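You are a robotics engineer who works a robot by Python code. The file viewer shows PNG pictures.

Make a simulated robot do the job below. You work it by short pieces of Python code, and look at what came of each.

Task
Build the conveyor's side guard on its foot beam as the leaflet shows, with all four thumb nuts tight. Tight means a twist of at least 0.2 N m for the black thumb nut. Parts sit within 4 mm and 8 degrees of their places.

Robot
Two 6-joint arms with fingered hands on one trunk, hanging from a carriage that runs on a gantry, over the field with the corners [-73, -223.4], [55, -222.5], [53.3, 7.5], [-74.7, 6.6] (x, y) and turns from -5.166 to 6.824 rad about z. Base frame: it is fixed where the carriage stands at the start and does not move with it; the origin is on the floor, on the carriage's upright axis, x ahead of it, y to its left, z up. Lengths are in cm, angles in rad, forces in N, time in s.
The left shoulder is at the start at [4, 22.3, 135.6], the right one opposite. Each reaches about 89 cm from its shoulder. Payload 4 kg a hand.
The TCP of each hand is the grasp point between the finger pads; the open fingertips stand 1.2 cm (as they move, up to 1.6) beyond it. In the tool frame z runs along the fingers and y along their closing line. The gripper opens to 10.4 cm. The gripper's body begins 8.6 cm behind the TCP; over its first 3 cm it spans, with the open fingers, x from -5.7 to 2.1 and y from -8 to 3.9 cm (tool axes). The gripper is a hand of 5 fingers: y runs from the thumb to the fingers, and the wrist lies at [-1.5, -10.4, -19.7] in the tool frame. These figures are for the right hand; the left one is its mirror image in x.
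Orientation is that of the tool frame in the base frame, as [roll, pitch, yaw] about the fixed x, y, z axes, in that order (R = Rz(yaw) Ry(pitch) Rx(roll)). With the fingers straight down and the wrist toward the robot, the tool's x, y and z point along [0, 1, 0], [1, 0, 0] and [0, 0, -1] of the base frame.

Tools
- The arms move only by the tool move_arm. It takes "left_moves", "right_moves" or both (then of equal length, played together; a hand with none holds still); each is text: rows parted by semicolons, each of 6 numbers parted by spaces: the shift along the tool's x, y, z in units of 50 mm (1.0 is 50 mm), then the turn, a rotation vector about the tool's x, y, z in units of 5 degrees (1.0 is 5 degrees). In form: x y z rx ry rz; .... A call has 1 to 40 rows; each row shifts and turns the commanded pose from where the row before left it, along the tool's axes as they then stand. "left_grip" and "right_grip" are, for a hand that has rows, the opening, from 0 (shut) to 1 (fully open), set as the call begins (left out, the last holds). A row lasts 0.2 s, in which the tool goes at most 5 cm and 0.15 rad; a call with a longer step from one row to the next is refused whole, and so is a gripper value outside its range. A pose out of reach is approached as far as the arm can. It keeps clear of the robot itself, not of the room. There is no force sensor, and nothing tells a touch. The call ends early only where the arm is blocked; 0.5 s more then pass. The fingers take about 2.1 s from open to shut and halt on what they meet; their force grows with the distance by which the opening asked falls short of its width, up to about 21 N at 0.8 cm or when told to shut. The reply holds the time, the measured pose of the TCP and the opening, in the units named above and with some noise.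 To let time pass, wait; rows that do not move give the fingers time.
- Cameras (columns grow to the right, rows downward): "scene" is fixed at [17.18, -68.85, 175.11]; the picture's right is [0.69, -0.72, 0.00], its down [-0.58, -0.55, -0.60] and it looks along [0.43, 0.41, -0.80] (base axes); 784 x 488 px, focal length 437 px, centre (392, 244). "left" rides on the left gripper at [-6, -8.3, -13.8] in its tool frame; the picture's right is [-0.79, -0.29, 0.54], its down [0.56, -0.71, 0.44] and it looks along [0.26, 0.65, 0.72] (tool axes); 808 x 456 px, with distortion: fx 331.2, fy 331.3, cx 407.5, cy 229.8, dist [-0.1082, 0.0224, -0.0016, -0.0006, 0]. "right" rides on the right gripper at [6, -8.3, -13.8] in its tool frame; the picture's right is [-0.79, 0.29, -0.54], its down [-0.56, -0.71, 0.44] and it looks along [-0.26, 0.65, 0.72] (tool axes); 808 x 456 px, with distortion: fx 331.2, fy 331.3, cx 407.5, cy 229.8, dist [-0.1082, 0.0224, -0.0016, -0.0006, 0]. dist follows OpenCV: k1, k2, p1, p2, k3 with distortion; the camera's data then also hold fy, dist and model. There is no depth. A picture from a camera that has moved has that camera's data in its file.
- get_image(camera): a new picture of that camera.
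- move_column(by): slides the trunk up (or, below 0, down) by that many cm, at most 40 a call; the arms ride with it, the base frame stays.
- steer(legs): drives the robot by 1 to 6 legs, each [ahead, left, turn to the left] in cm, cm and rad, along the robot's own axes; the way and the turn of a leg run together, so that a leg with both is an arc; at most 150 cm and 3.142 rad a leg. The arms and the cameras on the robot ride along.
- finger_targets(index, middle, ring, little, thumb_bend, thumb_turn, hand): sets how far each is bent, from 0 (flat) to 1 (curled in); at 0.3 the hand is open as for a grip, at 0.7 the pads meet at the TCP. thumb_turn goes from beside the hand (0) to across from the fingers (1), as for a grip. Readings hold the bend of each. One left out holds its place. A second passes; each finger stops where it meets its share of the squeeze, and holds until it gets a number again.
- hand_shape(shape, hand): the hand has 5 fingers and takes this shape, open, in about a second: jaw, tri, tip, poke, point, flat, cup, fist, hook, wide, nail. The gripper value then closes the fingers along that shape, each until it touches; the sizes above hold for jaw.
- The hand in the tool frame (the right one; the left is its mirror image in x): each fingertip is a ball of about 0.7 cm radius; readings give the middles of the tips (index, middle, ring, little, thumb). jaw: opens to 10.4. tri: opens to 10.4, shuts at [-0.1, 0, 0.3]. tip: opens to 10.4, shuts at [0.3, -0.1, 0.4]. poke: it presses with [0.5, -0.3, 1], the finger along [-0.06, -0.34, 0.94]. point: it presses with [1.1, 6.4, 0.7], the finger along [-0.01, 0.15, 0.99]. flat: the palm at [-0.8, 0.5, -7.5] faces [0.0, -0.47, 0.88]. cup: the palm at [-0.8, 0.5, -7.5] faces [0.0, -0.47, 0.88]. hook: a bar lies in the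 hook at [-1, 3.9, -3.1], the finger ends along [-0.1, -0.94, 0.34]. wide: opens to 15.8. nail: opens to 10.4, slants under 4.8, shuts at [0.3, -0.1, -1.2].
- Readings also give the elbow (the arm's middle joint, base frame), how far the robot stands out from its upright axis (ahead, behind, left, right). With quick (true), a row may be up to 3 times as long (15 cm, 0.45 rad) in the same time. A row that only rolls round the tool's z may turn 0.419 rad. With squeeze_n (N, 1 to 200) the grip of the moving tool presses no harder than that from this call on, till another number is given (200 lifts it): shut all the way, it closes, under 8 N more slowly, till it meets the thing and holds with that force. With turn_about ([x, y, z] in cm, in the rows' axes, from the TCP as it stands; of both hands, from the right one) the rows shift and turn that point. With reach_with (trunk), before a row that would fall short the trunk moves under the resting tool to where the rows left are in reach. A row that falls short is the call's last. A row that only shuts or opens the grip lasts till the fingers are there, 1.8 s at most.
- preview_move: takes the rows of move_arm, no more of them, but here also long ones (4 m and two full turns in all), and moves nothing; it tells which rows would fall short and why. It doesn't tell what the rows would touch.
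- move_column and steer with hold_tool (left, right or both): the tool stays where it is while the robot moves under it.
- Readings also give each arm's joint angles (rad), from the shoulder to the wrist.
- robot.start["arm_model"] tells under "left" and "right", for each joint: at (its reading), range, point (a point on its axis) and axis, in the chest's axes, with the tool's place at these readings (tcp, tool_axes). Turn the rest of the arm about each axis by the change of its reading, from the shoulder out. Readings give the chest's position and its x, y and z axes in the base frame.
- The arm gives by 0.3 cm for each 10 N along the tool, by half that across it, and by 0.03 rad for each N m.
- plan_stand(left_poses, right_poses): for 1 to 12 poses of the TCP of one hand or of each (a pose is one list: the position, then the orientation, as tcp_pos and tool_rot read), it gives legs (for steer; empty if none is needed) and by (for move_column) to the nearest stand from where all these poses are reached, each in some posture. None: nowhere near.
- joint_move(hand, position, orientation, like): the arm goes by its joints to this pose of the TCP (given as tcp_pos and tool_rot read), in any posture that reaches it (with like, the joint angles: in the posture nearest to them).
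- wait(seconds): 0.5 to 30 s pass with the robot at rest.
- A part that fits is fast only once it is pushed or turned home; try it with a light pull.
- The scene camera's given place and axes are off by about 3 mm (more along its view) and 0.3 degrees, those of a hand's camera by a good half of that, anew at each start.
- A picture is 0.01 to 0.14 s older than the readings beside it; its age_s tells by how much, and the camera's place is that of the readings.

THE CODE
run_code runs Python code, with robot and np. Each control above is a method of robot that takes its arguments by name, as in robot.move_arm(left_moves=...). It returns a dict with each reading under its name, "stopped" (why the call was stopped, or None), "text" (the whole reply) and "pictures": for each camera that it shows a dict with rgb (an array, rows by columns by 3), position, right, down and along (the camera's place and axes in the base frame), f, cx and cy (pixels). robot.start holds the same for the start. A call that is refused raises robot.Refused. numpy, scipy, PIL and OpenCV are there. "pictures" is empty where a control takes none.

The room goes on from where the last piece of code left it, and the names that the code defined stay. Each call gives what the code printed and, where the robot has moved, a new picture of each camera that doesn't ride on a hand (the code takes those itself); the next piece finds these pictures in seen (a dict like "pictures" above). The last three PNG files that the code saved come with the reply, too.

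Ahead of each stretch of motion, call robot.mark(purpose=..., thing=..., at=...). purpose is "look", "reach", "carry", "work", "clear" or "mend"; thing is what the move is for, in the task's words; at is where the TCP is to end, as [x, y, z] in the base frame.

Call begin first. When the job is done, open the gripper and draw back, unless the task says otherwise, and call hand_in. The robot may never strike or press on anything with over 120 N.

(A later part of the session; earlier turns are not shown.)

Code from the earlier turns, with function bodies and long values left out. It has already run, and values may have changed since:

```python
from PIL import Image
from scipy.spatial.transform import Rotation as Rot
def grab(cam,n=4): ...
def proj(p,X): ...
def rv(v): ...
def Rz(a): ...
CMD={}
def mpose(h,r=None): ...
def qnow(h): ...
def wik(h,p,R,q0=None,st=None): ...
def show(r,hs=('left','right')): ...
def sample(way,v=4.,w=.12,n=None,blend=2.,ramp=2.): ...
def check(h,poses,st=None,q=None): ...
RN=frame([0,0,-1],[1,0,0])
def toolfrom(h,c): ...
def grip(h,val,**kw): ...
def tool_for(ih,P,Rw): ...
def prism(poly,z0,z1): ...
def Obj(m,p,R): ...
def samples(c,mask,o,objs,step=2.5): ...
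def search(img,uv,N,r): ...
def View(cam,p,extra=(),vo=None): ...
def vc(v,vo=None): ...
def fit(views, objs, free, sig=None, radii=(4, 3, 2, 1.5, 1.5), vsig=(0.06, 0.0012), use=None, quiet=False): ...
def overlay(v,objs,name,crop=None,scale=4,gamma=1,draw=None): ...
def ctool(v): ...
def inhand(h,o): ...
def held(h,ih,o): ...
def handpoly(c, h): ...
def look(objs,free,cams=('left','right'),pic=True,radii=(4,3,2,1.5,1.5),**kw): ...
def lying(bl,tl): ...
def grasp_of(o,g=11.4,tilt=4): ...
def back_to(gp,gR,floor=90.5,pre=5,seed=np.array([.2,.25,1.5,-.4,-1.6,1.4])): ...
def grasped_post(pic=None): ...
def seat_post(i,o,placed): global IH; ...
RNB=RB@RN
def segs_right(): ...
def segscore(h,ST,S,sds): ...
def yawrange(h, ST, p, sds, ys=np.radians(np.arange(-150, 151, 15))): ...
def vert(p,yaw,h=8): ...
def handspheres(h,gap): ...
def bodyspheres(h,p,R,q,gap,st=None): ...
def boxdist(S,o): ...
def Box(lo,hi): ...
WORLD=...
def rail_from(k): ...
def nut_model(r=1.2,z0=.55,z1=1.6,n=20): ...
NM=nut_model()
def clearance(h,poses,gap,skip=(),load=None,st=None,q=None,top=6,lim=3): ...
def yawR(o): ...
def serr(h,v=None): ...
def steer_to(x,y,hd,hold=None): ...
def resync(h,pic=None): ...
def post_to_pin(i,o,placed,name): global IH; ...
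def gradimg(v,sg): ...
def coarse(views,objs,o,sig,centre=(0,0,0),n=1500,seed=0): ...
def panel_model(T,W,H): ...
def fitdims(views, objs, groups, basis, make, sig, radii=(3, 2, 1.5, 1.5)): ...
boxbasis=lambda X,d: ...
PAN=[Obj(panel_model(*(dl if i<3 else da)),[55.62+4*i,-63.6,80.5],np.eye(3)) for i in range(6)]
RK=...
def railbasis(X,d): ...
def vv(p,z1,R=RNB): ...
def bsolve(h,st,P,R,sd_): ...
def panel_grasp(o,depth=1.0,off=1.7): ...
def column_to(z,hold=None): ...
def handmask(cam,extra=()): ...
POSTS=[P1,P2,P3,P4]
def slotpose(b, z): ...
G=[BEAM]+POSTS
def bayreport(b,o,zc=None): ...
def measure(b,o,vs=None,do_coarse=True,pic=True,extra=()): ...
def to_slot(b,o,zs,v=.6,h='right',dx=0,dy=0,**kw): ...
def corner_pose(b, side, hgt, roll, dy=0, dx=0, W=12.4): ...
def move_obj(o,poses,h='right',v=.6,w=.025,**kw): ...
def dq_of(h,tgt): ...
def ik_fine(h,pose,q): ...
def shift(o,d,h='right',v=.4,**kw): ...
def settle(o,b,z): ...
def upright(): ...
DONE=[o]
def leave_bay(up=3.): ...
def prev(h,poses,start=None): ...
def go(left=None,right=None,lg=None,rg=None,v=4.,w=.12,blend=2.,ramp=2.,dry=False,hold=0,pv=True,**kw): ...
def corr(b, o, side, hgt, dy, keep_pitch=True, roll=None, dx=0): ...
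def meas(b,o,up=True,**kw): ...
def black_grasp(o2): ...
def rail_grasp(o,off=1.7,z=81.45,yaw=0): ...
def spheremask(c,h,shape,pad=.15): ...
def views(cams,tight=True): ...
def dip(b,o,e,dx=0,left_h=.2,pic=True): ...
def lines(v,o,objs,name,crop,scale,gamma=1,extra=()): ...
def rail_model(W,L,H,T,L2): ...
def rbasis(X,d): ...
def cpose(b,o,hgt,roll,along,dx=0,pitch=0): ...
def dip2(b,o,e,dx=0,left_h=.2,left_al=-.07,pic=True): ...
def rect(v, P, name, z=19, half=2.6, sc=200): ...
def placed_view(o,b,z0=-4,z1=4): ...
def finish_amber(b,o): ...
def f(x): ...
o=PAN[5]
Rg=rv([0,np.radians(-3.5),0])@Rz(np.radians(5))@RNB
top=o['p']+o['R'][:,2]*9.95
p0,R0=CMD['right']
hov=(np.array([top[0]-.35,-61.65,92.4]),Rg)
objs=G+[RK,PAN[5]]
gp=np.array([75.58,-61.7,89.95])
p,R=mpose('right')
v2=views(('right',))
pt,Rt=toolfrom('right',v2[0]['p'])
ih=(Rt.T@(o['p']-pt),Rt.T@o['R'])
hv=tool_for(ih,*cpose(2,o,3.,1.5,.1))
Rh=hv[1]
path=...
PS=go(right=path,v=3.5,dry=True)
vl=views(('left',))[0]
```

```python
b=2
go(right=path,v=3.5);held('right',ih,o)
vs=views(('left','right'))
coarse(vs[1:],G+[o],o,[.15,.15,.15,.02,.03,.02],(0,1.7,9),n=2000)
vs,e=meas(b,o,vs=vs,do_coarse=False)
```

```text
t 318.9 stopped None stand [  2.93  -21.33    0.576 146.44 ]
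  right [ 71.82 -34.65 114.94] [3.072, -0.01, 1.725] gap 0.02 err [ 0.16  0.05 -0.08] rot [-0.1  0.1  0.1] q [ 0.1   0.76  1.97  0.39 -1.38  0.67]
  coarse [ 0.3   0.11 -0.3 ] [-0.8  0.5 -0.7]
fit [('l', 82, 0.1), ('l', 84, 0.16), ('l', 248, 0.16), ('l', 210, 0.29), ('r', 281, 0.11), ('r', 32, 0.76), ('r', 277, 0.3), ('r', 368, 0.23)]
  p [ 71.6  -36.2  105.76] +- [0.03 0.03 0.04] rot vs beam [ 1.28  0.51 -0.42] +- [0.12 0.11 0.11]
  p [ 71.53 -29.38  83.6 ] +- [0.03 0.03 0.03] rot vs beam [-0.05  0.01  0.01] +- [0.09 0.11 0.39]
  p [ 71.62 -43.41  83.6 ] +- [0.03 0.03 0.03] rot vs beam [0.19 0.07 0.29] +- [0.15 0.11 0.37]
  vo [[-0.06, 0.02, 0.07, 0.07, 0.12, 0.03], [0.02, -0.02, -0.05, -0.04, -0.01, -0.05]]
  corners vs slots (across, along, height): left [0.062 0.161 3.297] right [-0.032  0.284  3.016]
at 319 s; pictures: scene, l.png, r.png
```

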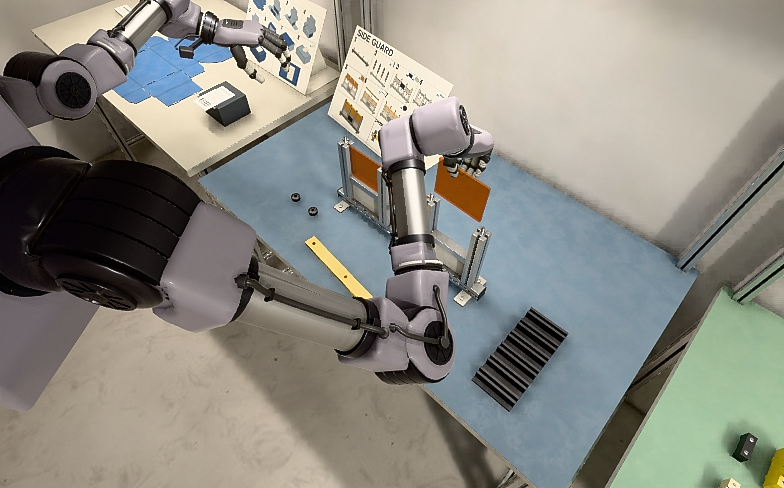

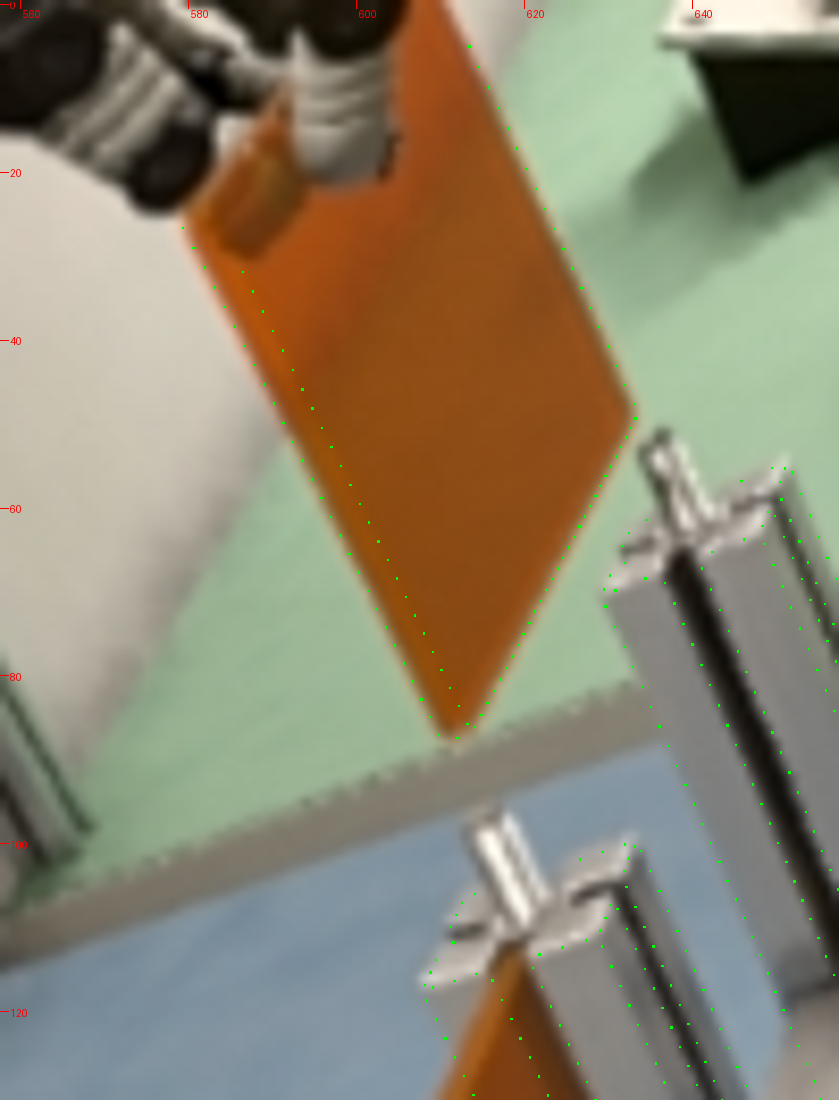

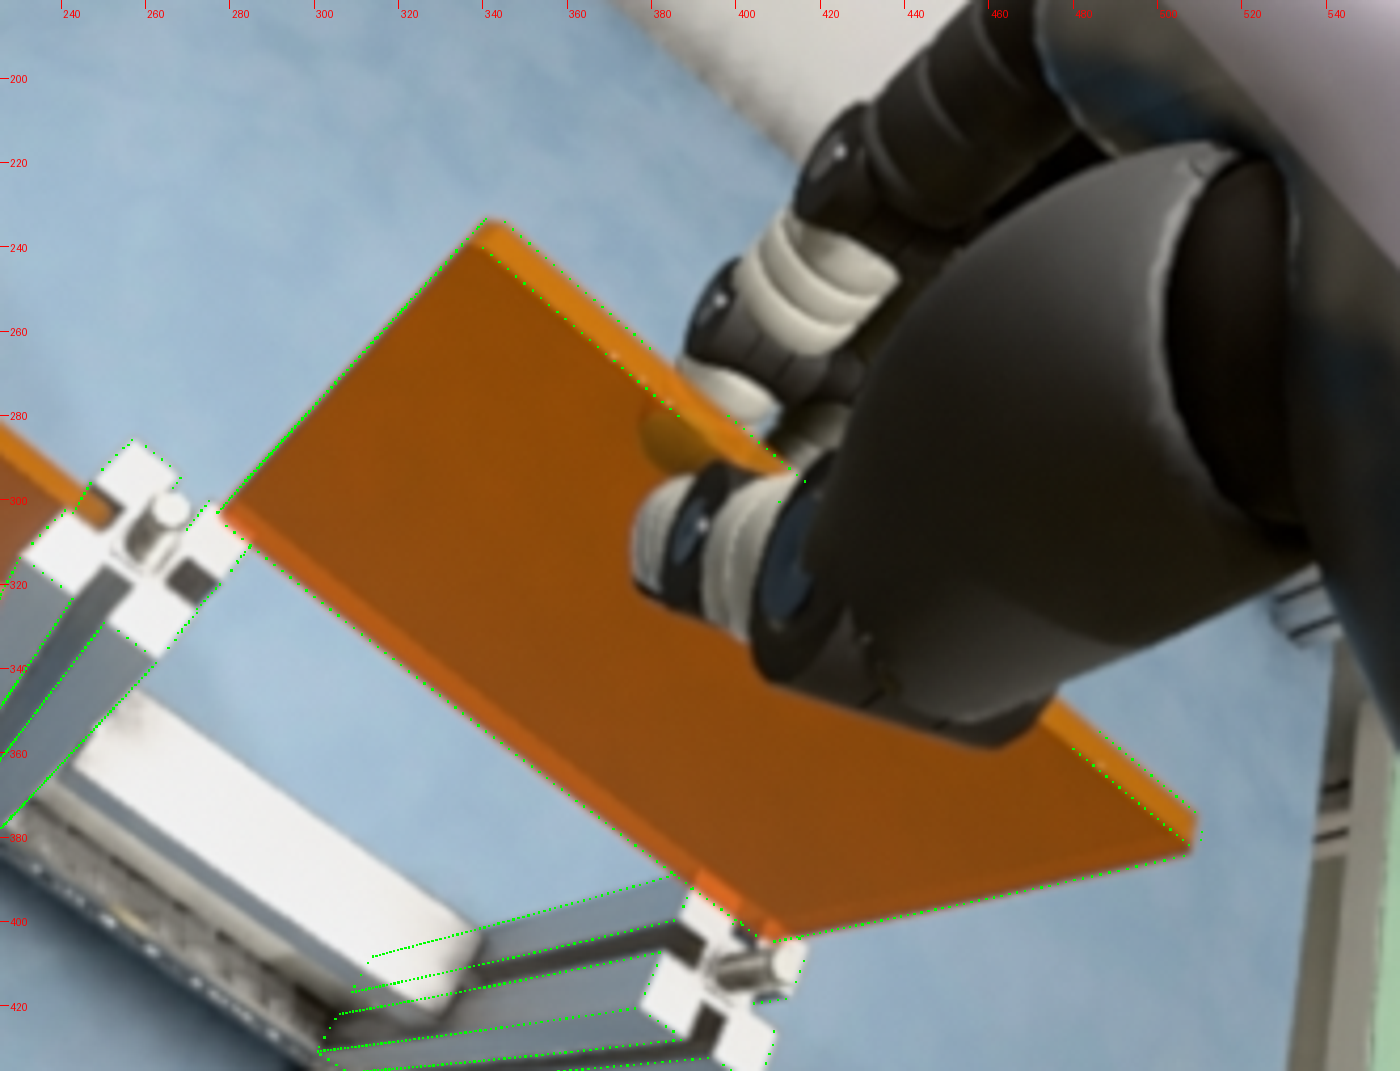

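```python
upright()
move_obj(o,[cpose(b,o,1.8,3.2,.2,dx=-.0),cpose(b,o,.3,3.2,.2,dx=-.0)],v=.7)
vs,e=meas(b,o,pic=False)
d=np.array([-e[1,0]+.01,.2-e[1,1],-(e[1,2]-.1)]);print('next shift',d)
print(dq_of('right',(CMD['right'][0]+d,CMD['right'][1])).round(1))
overlay(vs[1],G+[o],'r.png',(220,270,440,440),6,draw=[o]+POSTS[2:4])
```

```text
t 320.3 stopped None stand [  2.94  -21.32    0.576 146.44 ]
  right [ 71.57 -34.88 112.37] [3.056, -0.047, 1.731] gap 0.02 err [ 0.02  0.14 -0.18] rot [ 0.2  0.  -0. ] q [ 0.02  0.78  1.95  0.39 -1.26  0.71]
  coarse [-0.12  0.01 -0.12] [ 0.4 -0.2 -0. ]
fit [('l', 79, 0.18), ('l', 84, 0.16), ('l', 242, 0.19), ('l', 201, 0.3), ('r', 282, 0.1), ('r', 24, 0.4), ('r', 429, 0.33), ('r', 368, 0.29)]
  p [ 71.46 -36.2  103.19] +- [0.03 0.03 0.04] rot vs beam [ 3.47  0.01 -0.22] +- [0.13 0.11 0.12]
  p [ 71.53 -29.34  83.59] +- [0.03 0.03 0.03] rot vs beam [ 0.09 -0.06  0.96] +- [0.08 0.1  0.31]
  p [ 71.6  -43.43  83.6 ] +- [0.03 0.03 0.03] rot vs beam [ 0.23 -0.01  0.31] +- [0.14 0.11 0.36]
  vo [[-0.05, 0.02, 0.05, 0.03, 0.12, -0.01], [0.04, -0.03, -0.03, -0.02, 0.01, -0.0]]
  corners vs slots (across, along, height): left [-0.084  0.161  0.976] right [-0.101  0.316  0.218]
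next shift [ 0.111 -0.116 -0.118]
[-0.8  1.9 -5.7  2.   6.3 -1.3]
at 320 s; pictures: scene, r.png
```

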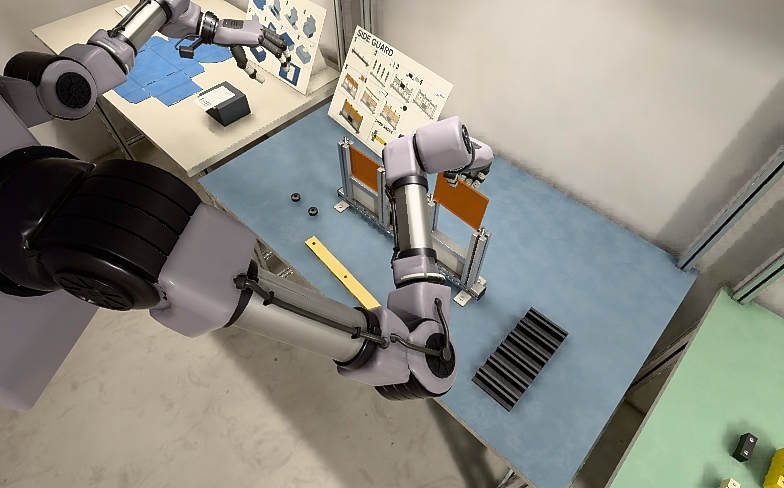

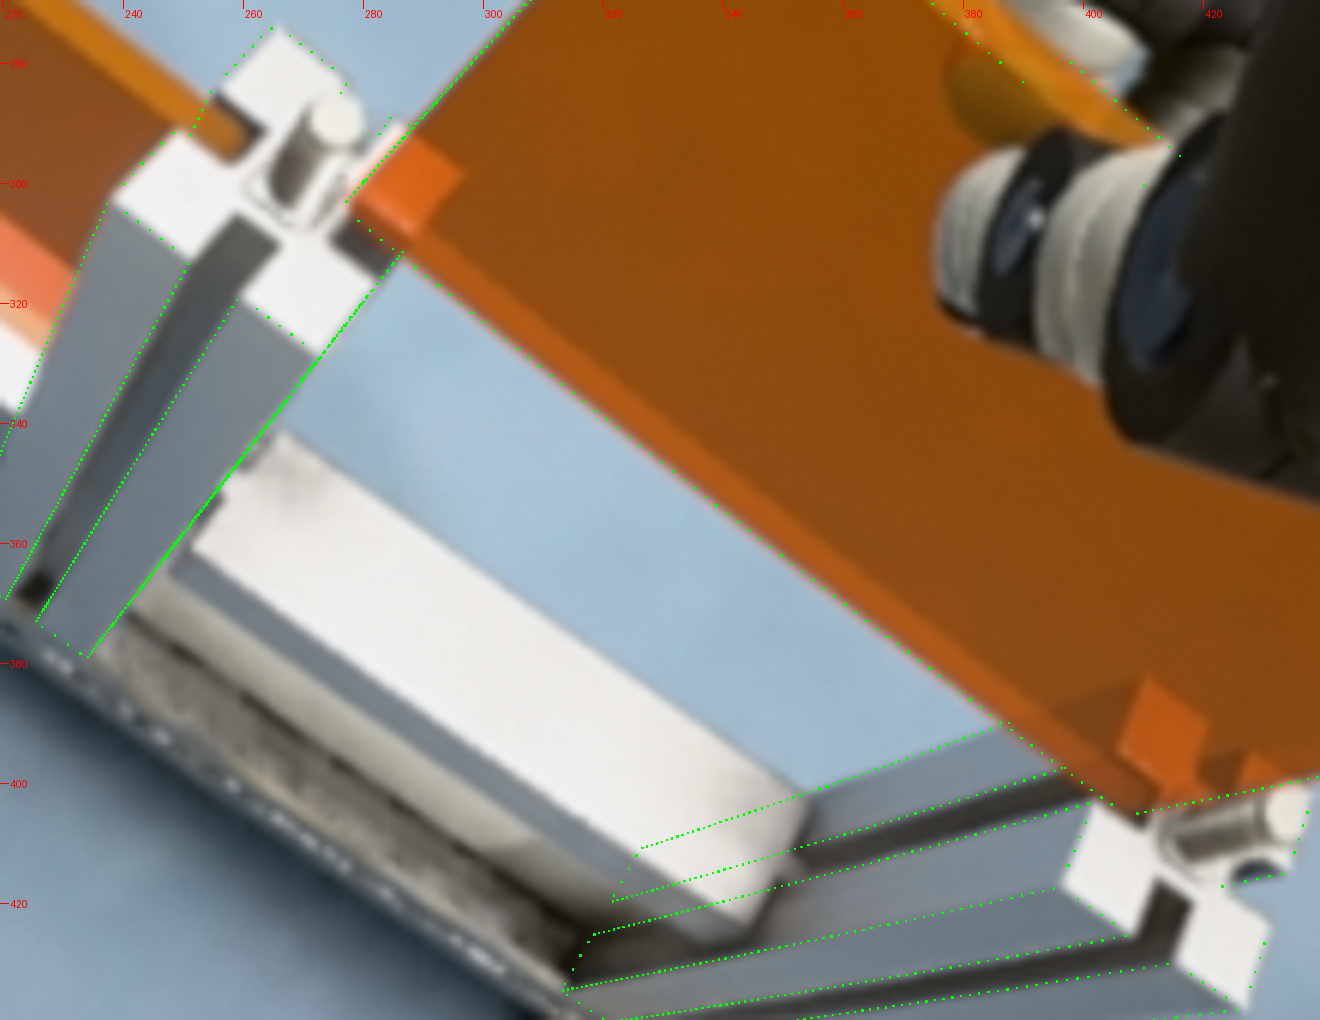

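```python
shift(o,np.array([.11,-.06,-.12]))
vs,e=meas(b,o,pic=False)
if -.045<e[1,0]<.075 and e[1,2]>-.05:
    vs,e=dip2(b,o,e,left_h=.15,left_al=-.17,pic=False)
overlay(vs[1],G+[o],'r.png',(220,270,440,440),6,draw=[o]+POSTS[2:4])
```

```text
dq mrad [ 1.2 -1.2 -6.   0.2  4.3 -3.2]
t 320.9 stopped None stand [  2.93  -21.32    0.576 146.44 ]
  right [ 71.74 -34.95 112.4 ] [3.056, -0.047, 1.733] gap 0.02 err [ 0.08  0.13 -0.03] rot [0.2 0.  0.1] q [ 0.02  0.78  1.94  0.39 -1.25  0.7 ]
  coarse [-0.05  0.03 -0.12] [0.3 0.3 0.2]
fit [('l', 79, 0.2), ('l', 84, 0.17), ('l', 254, 0.21), ('l', 200, 0.3), ('r', 279, 0.11), ('r', 24, 0.42), ('r', 436, 0.39), ('r', 371, 0.28)]
  p [ 71.58 -36.28 103.02] +- [0.03 0.03 0.04] rot vs beam [ 3.55  0.01 -0.2 ] +- [0.12 0.11 0.12]
  p [ 71.52 -29.35  83.59] +- [0.03 0.03 0.03] rot vs beam [0.08 0.02 1.02] +- [0.08 0.1  0.32]
  p [ 71.6  -43.43  83.59] +- [0.03 0.03 0.03] rot vs beam [0.2  0.02 0.31] +- [0.14 0.11 0.36]
  vo [[-0.06, 0.02, 0.05, 0.04, 0.11, 0.0], [0.05, -0.01, -0.0, -0.03, -0.03, 0.03]]
  corners vs slots (across, along, height): left [0.012 0.08  0.816] right [0.009 0.222 0.042]
t 322.1 stopped None stand [  2.94  -21.32    0.576 146.44 ]
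  right [ 71.72 -35.22 111.52] [3.056, -0.047, 1.731] gap 0.02 err [ 0.06  0.11 -0.25] rot [ 0.2  0.  -0. ] q [ 0.01  0.77  1.93  0.39 -1.23  0.7 ]
  coarse [0.1  0.06 0.03] [0.4 0.3 0.3]
fit [('l', 76, 0.2), ('l', 84, 0.16), ('l', 245, 0.15), ('l', 196, 0.31), ('r', 280, 0.12), ('r', 22, 0.36), ('r', 431, 0.47), ('r', 375, 0.27)]
  p [ 71.65 -36.44 102.42] +- [0.03 0.03 0.04] rot vs beam [ 3.61 -0.16 -0.02] +- [0.13 0.11 0.12]
  p [ 71.52 -29.4   83.6 ] +- [0.03 0.03 0.03] rot vs beam [-0.15  0.02 -0.59] +- [0.08 0.1  0.31]
  p [ 71.62 -43.4   83.6 ] +- [0.03 0.03 0.03] rot vs beam [0.16 0.1  0.26] +- [0.14 0.11 0.36]
  vo [[-0.06, 0.02, 0.06, 0.07, 0.12, 0.04], [-0.02, 0.05, -0.01, -0.01, -0.01, -0.01]]
  corners vs slots (across, along, height): left [ 0.081 -0.109  0.211] right [ 0.054  0.021 -0.568]
at 322 s; pictures: scene, r.png
```

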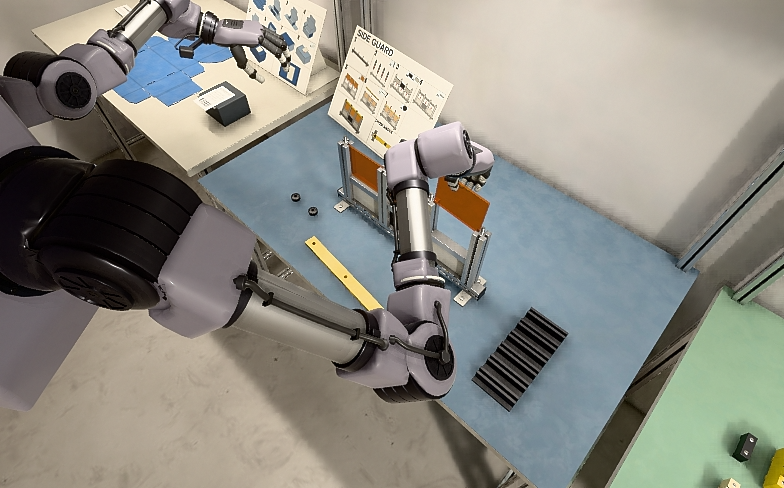

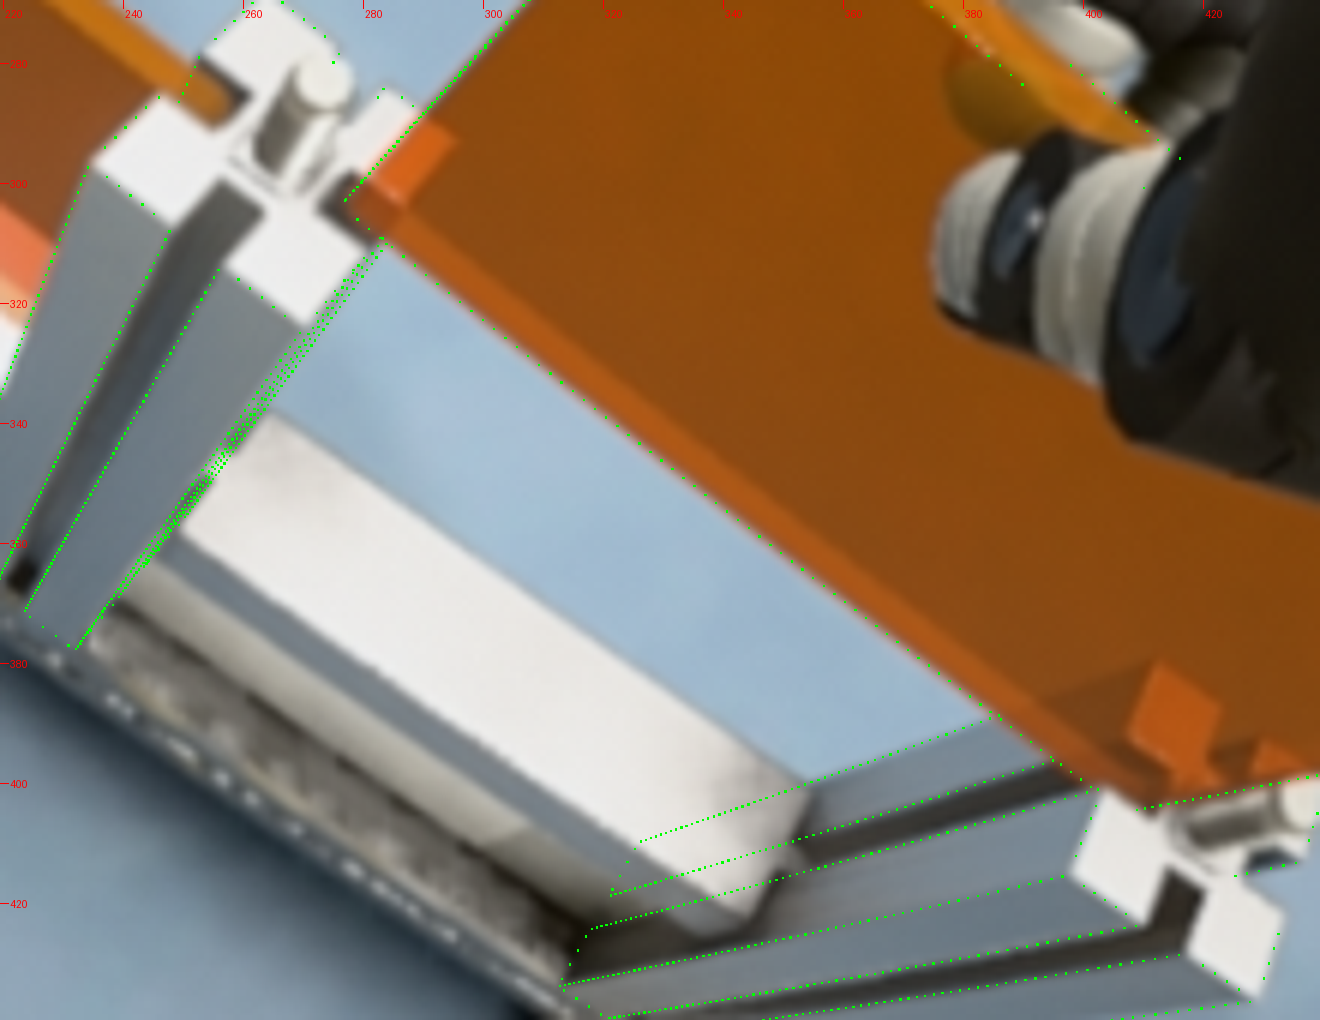

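```python
shift(o,np.array([-.065,0.,-.1]))
vs,e=meas(b,o,pic=False)
if -.05<e[0,0]<.06:
    shift(o,np.array([0,0.,-.55]))
    vs,e=meas(b,o,pic=False)
if e[0,2]<-.25 and e[1,2]<-1.0:
    vs=finish_amber(b,o)
else: overlay(vs[1],G+[o],'r.png',(220,270,440,440),6,draw=[o]+POSTS[2:4])
```

```text
dq mrad [-2.9 -1.1  0.6 -2.   1.9  0.9]
t 322.8 stopped None stand [  2.94  -21.32    0.576 146.44 ]
  right [ 71.68 -35.3  111.59] [3.056, -0.047, 1.731] gap 0.02 err [ 0.09  0.03 -0.08] rot [ 0.2  0.  -0. ] q [ 0.01  0.77  1.93  0.38 -1.23  0.7 ]
  coarse [ 0.03 -0.23 -0.28] [0.2 0.1 0.1]
fit [('l', 78, 0.2), ('l', 83, 0.18), ('l', 251, 0.2), ('l', 199, 0.31), ('r', 278, 0.12), ('r', 18, 0.38), ('r', 431, 0.51), ('r', 371, 0.28)]
  p [ 71.59 -36.51 102.21] +- [0.03 0.03 0.04] rot vs beam [ 3.98 -0.29 -0.08] +- [0.13 0.11 0.12]
  p [ 71.53 -29.38  83.59] +- [0.03 0.03 0.03] rot vs beam [0.06 0.   0.86] +- [0.08 0.1  0.35]
  p [ 71.61 -43.43  83.6 ] +- [0.03 0.03 0.03] rot vs beam [0.24 0.   0.28] +- [0.14 0.11 0.36]
  vo [[-0.04, 0.02, 0.06, 0.04, 0.11, -0.0], [-0.02, -0.08, -0.08, -0.05, 0.06, -0.04]]
  corners vs slots (across, along, height): left [ 0.003 -0.133  0.055] right [ 0.03   0.006 -0.817]
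  dq mrad [ -2.6 -11.9 -10.2  -9.4  10.3  -7.1]
t 323.5 stopped None stand [  2.93  -21.32    0.576 146.44 ]
  right [ 71.66 -35.23 110.95] [3.056, -0.047, 1.731] gap 0.02 err [ 0.07  0.1  -0.17] rot [ 0.2  0.  -0. ] q [ 0.01  0.76  1.92  0.38 -1.22  0.7 ]
  coarse [0.02 0.05 0.16] [0.1 0.3 0.4]
fit [('l', 69, 0.22), ('l', 86, 0.17), ('l', 246, 0.17), ('l', 193, 0.31), ('r', 276, 0.13), ('r', 20, 0.28), ('r', 438, 0.46), ('r', 378, 0.28)]
  p [ 71.62 -36.44 101.77] +- [0.03 0.03 0.04] rot vs beam [ 3.78 -0.32 -0.06] +- [0.13 0.11 0.12]
  p [ 71.52 -29.4   83.6 ] +- [0.03 0.03 0.03] rot vs beam [-0.07  0.02 -0.58] +- [0.08 0.1  0.31]
  p [ 71.62 -43.41  83.6 ] +- [0.03 0.03 0.03] rot vs beam [0.3  0.07 0.27] +- [0.14 0.11 0.35]
  vo [[-0.06, 0.02, 0.05, 0.06, 0.12, 0.02], [-0.04, 0.03, 0.0, -0.0, 0.01, 0.0]]
  corners vs slots (across, along, height): left [ 0.056 -0.083 -0.418] right [ 0.032  0.077 -1.241]
t 325.4 stopped None stand [  2.94  -21.32    0.576 146.44 ]
  right [ 71.61 -34.6  108.59] [3.065, 0.004, 1.734] gap 0.02 err [ 0.01  0.16 -0.18] rot [ 0.4 -0.2  0.1] q [ 0.04  0.65  1.86  0.27 -1.25  0.6 ]
  coarse [-0.02 -0.2  -0.14] [0.6 0.4 0.8]
fit [('l', 47, 0.21), ('l', 84, 0.16), ('l', 246, 0.16), ('l', 188, 0.29), ('r', 239, 0.16), ('r', 22, 0.49), ('r', 308, 0.34), ('r', 385, 0.3)]
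  p [ 71.55 -36.47  99.46] +- [0.03 0.04 0.05] rot vs beam [ 0.6  -0.25  0.49] +- [0.18 0.11 0.15]
  p [ 71.52 -29.4   83.6 ] +- [0.03 0.03 0.03] rot vs beam [ 0.01  0.01 -0.3 ] +- [0.08 0.1  0.39]
  p [ 71.61 -43.42  83.6 ] +- [0.03 0.03 0.03] rot vs beam [0.27 0.11 0.31] +- [0.15 0.11 0.34]
  vo [[-0.06, 0.02, 0.05, 0.06, 0.12, 0.02], [-0.08, -0.03, 0.01, -0.05, 0.04, -0.05]]
  corners vs slots (across, along, height): left [-0.079 -0.073 -3.072] right [ 0.021  0.022 -3.212]
  clearance: [('post3', 'tip', 2.1, 8), ('post4', 'tip', 2.3, 8), ('post3', 'finger', 3.0, 8)]
t 327.2 stopped None stand [  2.95  -21.33    0.576 146.45 ]
  right [ 71.76 -34.55 101.8 ] [3.076, 0.016, 1.724] gap 0.02 err [ 0.07  0.03 -0.09] rot [0.2 0.  0. ] q [ 0.04  0.52  1.69  0.16 -1.1   0.54]
at 327 s; pictures: scene, l.png, r.png
```

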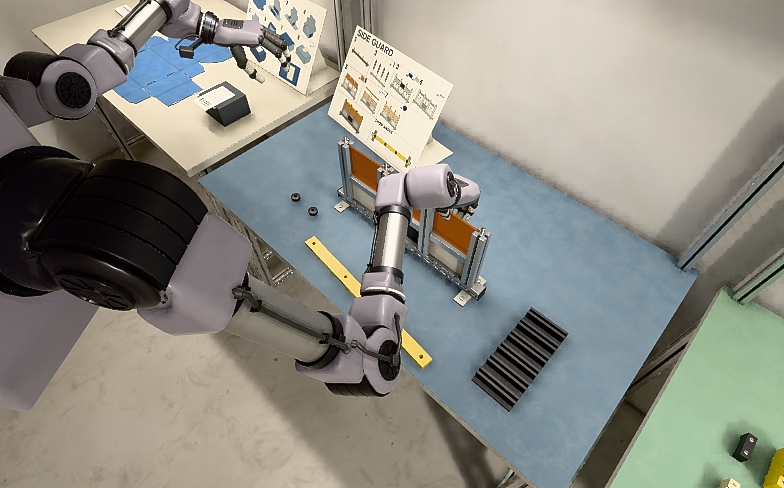

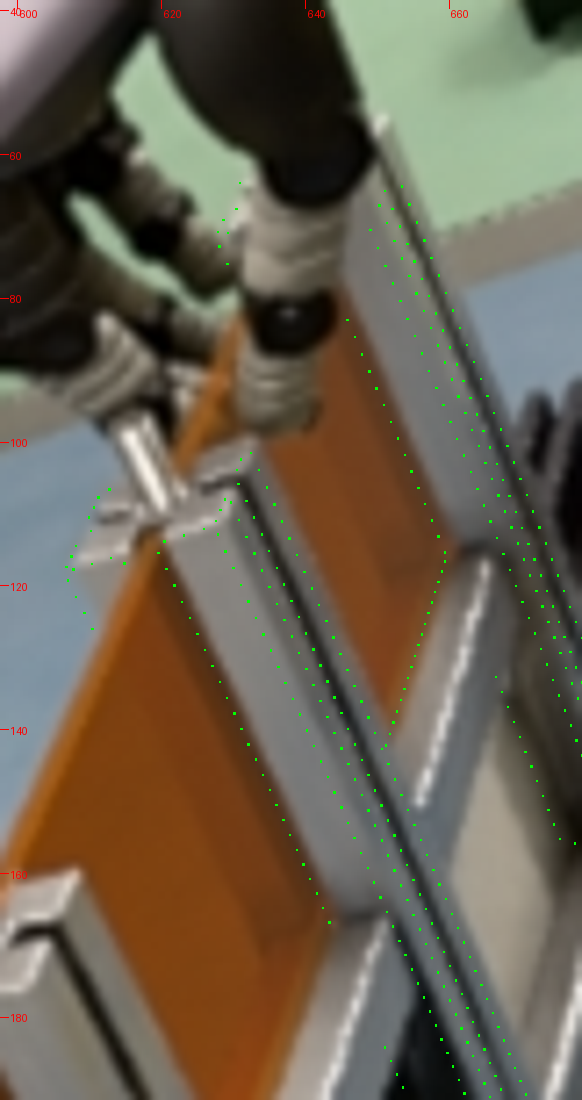

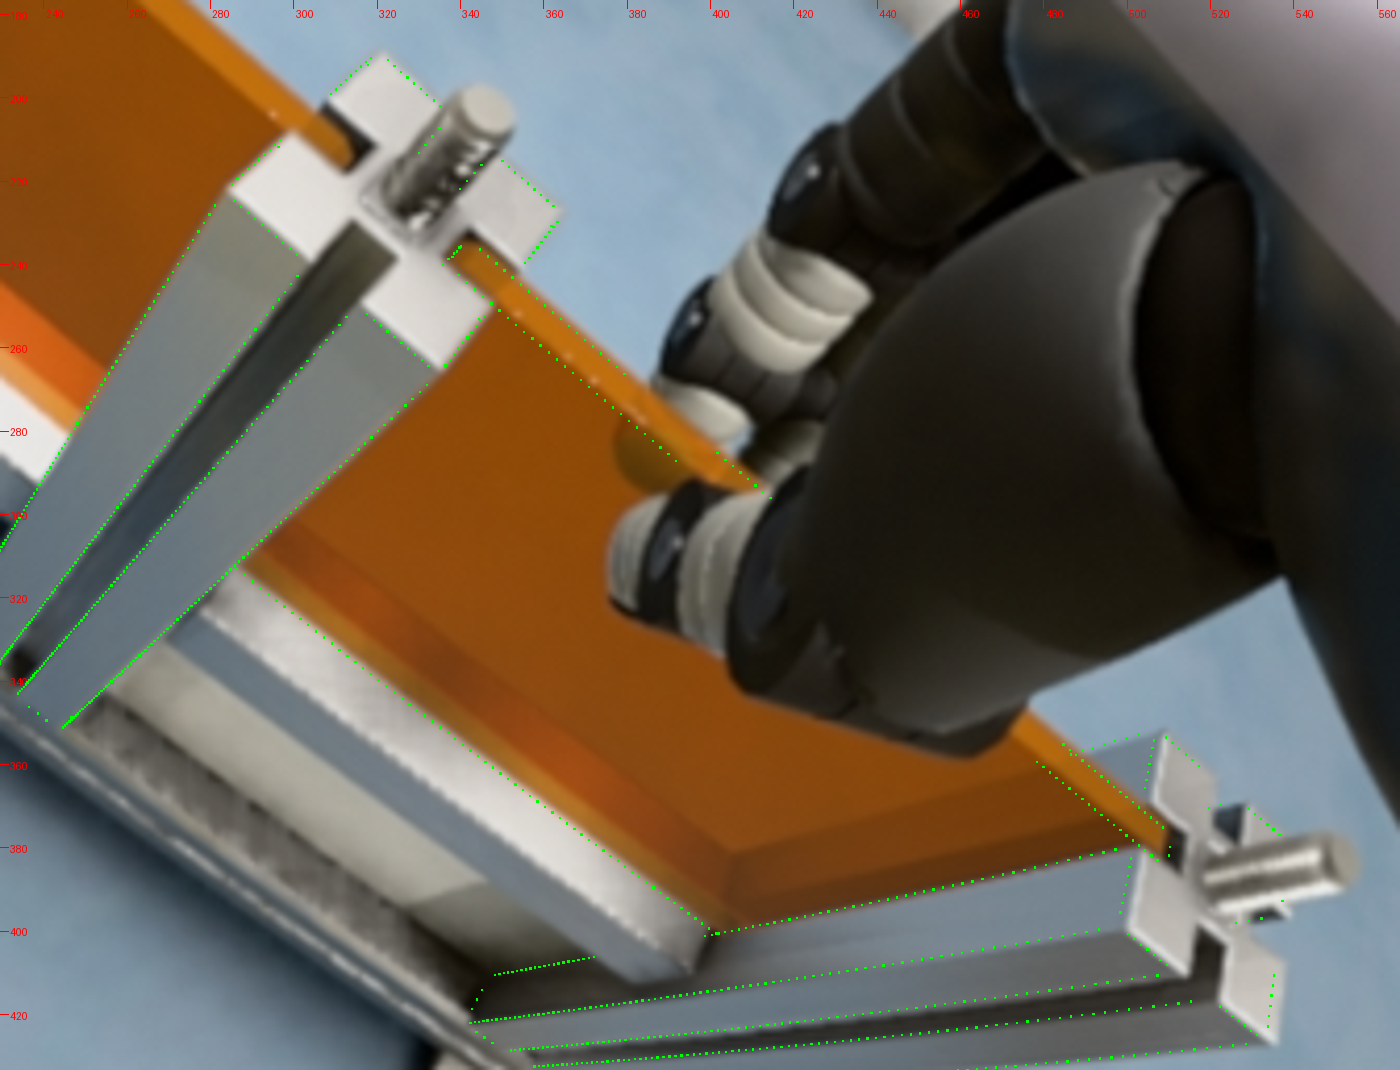

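```python
settle(o,2,92.6);DONE.append(o);WORLD['up3']=o
print(NM.keys(),len(NM['E']),NM['E'][0],NM['B'])
print(WORLD['cap']['p'],WORLD['cap']['m']['B'])
pl=grab('left',3);ps=grab('scene',3);pr=grab('right',3)
Image.fromarray(np.clip(pl['rgb'],0,255).astype(np.uint8)).save('l.png');Image.fromarray(np.clip(pr['rgb'],0,255).astype(np.uint8)).save('r.png')
```

```text
dict_keys(['E', 'B']) 40 (array([1.2 , 0.  , 0.55]), array([1.141, 0.371, 0.55 ])) [([-0.85, -0.85, 0.55], [0.85, 0.85, 1.6]), ([-1.1, -0.45, 0.55], [1.1, 0.45, 1.6]), ([-0.45, -1.1, 0.55], [0.45, 1.1, 1.6])]
[ 51.776 -26.325  80.   ] [([-1.6, -22.9, 0], [1.6, 22.9, 0.9])]
at 327 s; pictures: l.png, r.png
```

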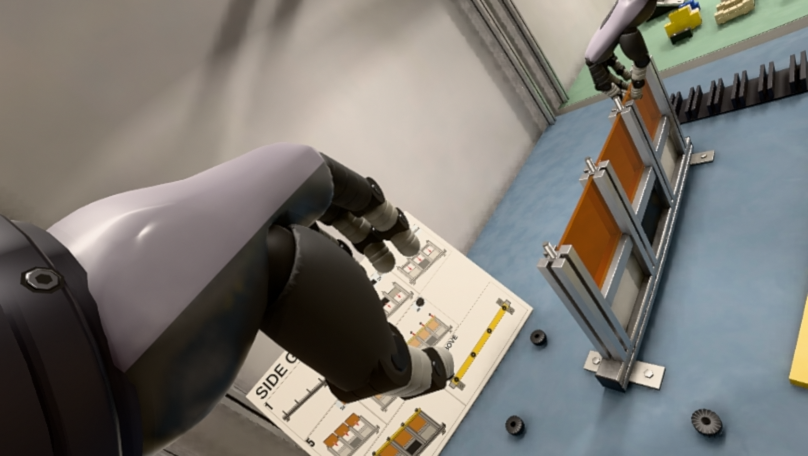

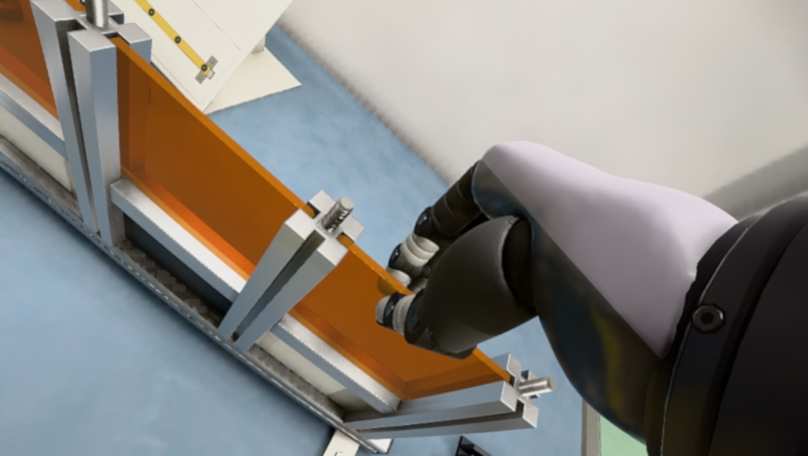

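```python
def circ(cx,cy,z,r,n=16):
    a=np.linspace(0,2*np.pi,n+1);P=np.c_[cx+r*np.cos(a),cy+r*np.sin(a),np.full(n+1,z)];return [(P[i],P[i+1]) for i in range(n)]
def cap_model(W,L,H,D):
    m=Box([-W/2,-L/2,0],[W/2,L/2,H]);m['E']=list(m['E'])
    for y in(-21,-7,7,21): m['E']+=circ(0,y,H,D/2,12)
    m['dims']=np.array([W,L,H,D]);return m
CAP=Obj(cap_model(3.2,45.8,.9,1.),[51.8,-26.3,80],Rz(np.radians(-5.3)))
v0=View('scene',robot.start['pictures']['scene'],[]);v0['mask'][:]=0
overlay(v0,[CAP],'s.png')
v1=views(('scene','left'))
overlay(v1[0],[CAP],'s1.png')
```

```text
at 327 s; pictures: s.png, s1.png
```

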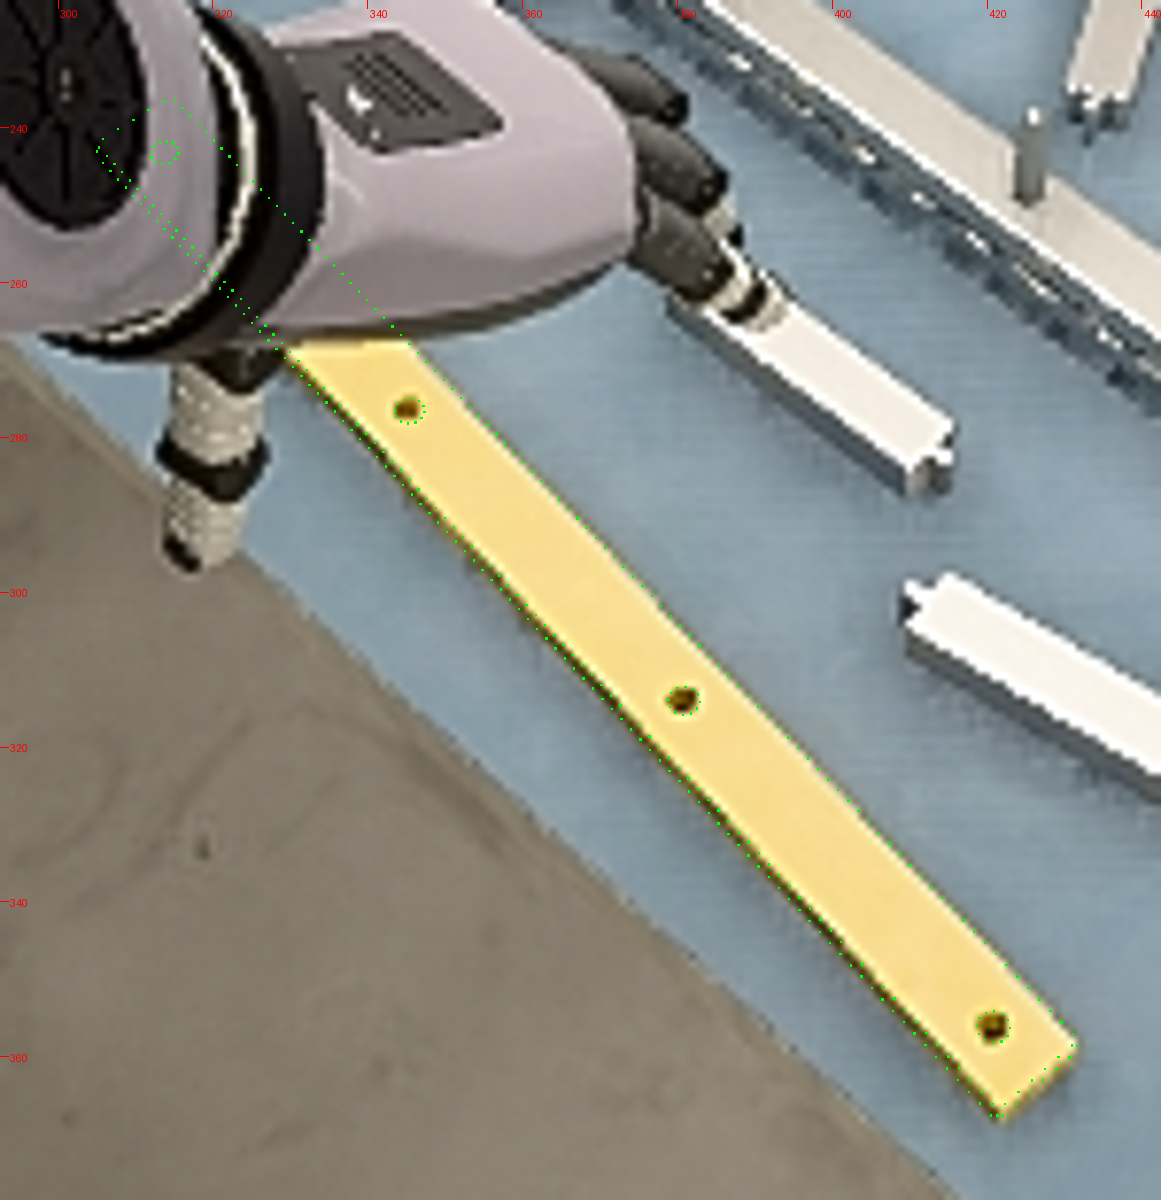

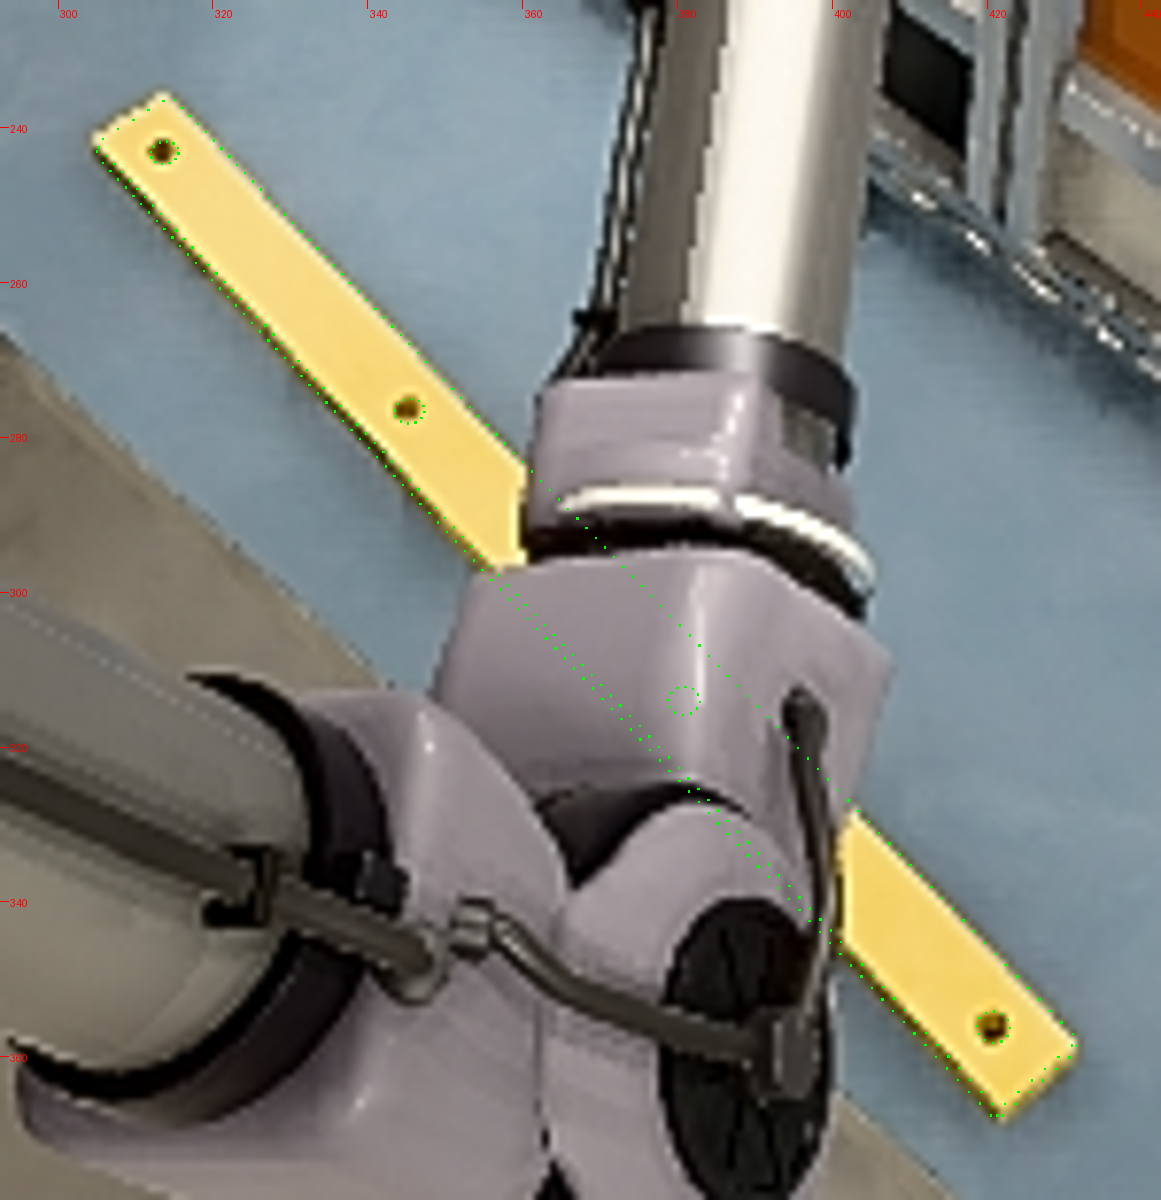

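```python
WORLD['cap']=CAP
p0,R0=CMD['right']
Rc=Rz(np.radians(-5.3))@RN
gpc=np.r_[CAP['p'][:2],81.2]
hov=(gpc+[-.2,0,7],Rc)
path=[(p0+[-.1,0,2.8],R0),(np.array([68.5,-34,106.]),R0),(np.array([61.,-31,102.]),Rc),hov]
PS=go(right=path,v=4,dry=True)
clearance('right',PS['right'],2.2)
full=sample([CMD['right']]+path+[(gpc,Rc),(gpc+[0,0,4],Rc),(np.array([62.,-24,104.]),RNB),(np.array([66.,-23,107.5]),RNB),(np.array([71.5,-22.4,106.3]),RNB),(np.array([71.5,-22.4,103.7]),RNB)],4.,.12,None,.5,.5)
print(len(full),check('right',full)[1]);prev('right',full);
print(np.array([wik('right',*P,qnow('right'))[0] for P in full[::3]]).round(2))
```

```text
right n 10 margin 0.33 smin 0.35 dq 0.15 q [-0.25 -0.07  1.68 -0.54 -0.95  0.84]
  preview: every row is in reach
right fingertips at the last pose, as now bent (base frame): [[52.3, -25.7, 87.6], [52.1, -27.3, 87.7], [51.7, -28.9, 88.0], [51.5, -30.6, 89.2], [50.9, -26.2, 87.8]]
  clearance: [('up3', 'tip', 0.7, 0), ('post3', 'tip', 2.0, 0), ('post4', 'tip', 2.8, 0)]
21 n 21 margin 0.33 smin 0.31 dq 0.16 q [ 0.32  0.15  1.55 -0.19 -1.32  0.56]
  preview: every row is in reach
right fingertips at the last pose, as now bent (base frame): [[72.1, -21.7, 103.2], [72.1, -23.3, 103.3], [71.9, -24.9, 103.6], [71.8, -26.6, 104.8], [70.7, -22.3, 103.4]]
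[[ 0.02  0.56  1.81  0.19 -1.2   0.58]
 [-0.08  0.26  1.96 -0.16 -1.38  0.74]
 [-0.2   0.02  1.82 -0.41 -1.12  0.77]
 [-0.22 -0.05  1.48 -0.6  -0.81  0.96]
 [-0.18 -0.04  1.68 -0.48 -1.    0.78]
 [-0.02  0.03  1.86 -0.33 -1.3   0.6 ]
 [ 0.23  0.12  1.81 -0.22 -1.49  0.53]]
at 327 s; pictures: scene
```

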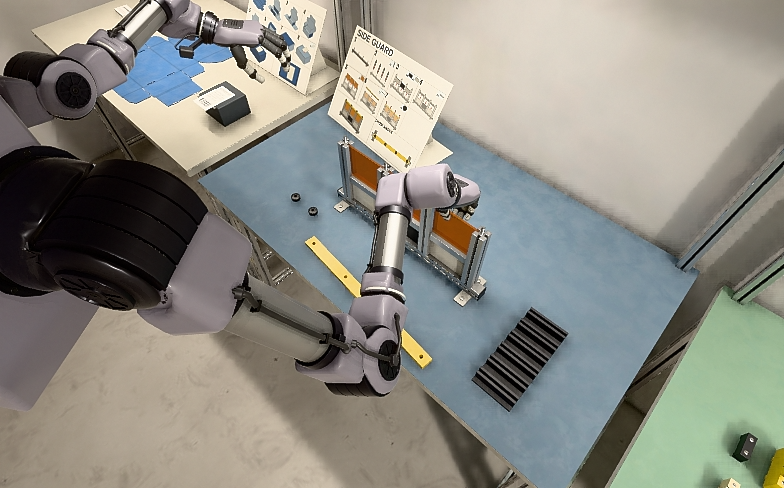

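```python
robot.mark(purpose='clear',thing='third amber panel',at=[68.5,-34,106])
grip('right',.22)
robot.mark(purpose='reach',thing='yellow cap strip',at=[float(x) for x in gpc])
go(right=path,v=4)
r=robot.hand_shape(shape='tri',hand='right');show(r,['right']);print(r['right_fingertips'],r['right_bend'])
v2=views(('right','scene','left'))
Image.fromarray(v2[0]['p']['rgb']).save('r0.png')
overlay(v2[0],[CAP],'r.png')
```

```text
t 328.6 stopped None stand [  2.94  -21.33    0.576 146.44 ]
  right [ 71.74 -34.64 101.66] [3.076, 0.016, 1.724] gap 2.18 err [ 0.05 -0.06 -0.23] rot [0.2 0.  0. ] q [ 0.04  0.52  1.69  0.16 -1.1   0.54]
  tips [[0.75, 1.89, 0.42], [-1.01, 1.78, 0.43], [-2.7, 1.86, 0.01], [-4.72, 1.91, -1.25], [-0.02, -1.98, 0.31]] bend [0.61, 0.62, 0.61, 0.61, 0.62, 1.0]
t 331.2 stopped None stand [  2.94  -21.33    0.576 146.44 ]
  right [ 51.72 -26.18  88.04] [3.138, 0.003, 1.481] gap 2.22 err [ 0.12  0.12 -0.16] rot [-0.2 -0.2  0.2] q [-0.25 -0.07  1.67 -0.55 -0.94  0.85]
t 332.1 stopped None stand [  2.94  -21.33    0.576 146.44 ]
  right [ 51.75 -26.18  88.08] [3.136, 0.003, 1.481] gap 9.43 err [ 0.15  0.12 -0.12] rot [-0.2 -0.3  0.2] q [-0.25 -0.07  1.67 -0.55 -0.94  0.85]
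[[1.08, 5.78, 0.35], [-1.06, 5.85, 0.44], [-2.56, -0.74, -5.16], [-4.19, -1.0, -5.75], [-0.01, -5.81, 0.2]] [0.32, 0.31, 0.93, 0.93, 0.35, 0.98]
at 338 s; pictures: scene, r0.png, r.png
```

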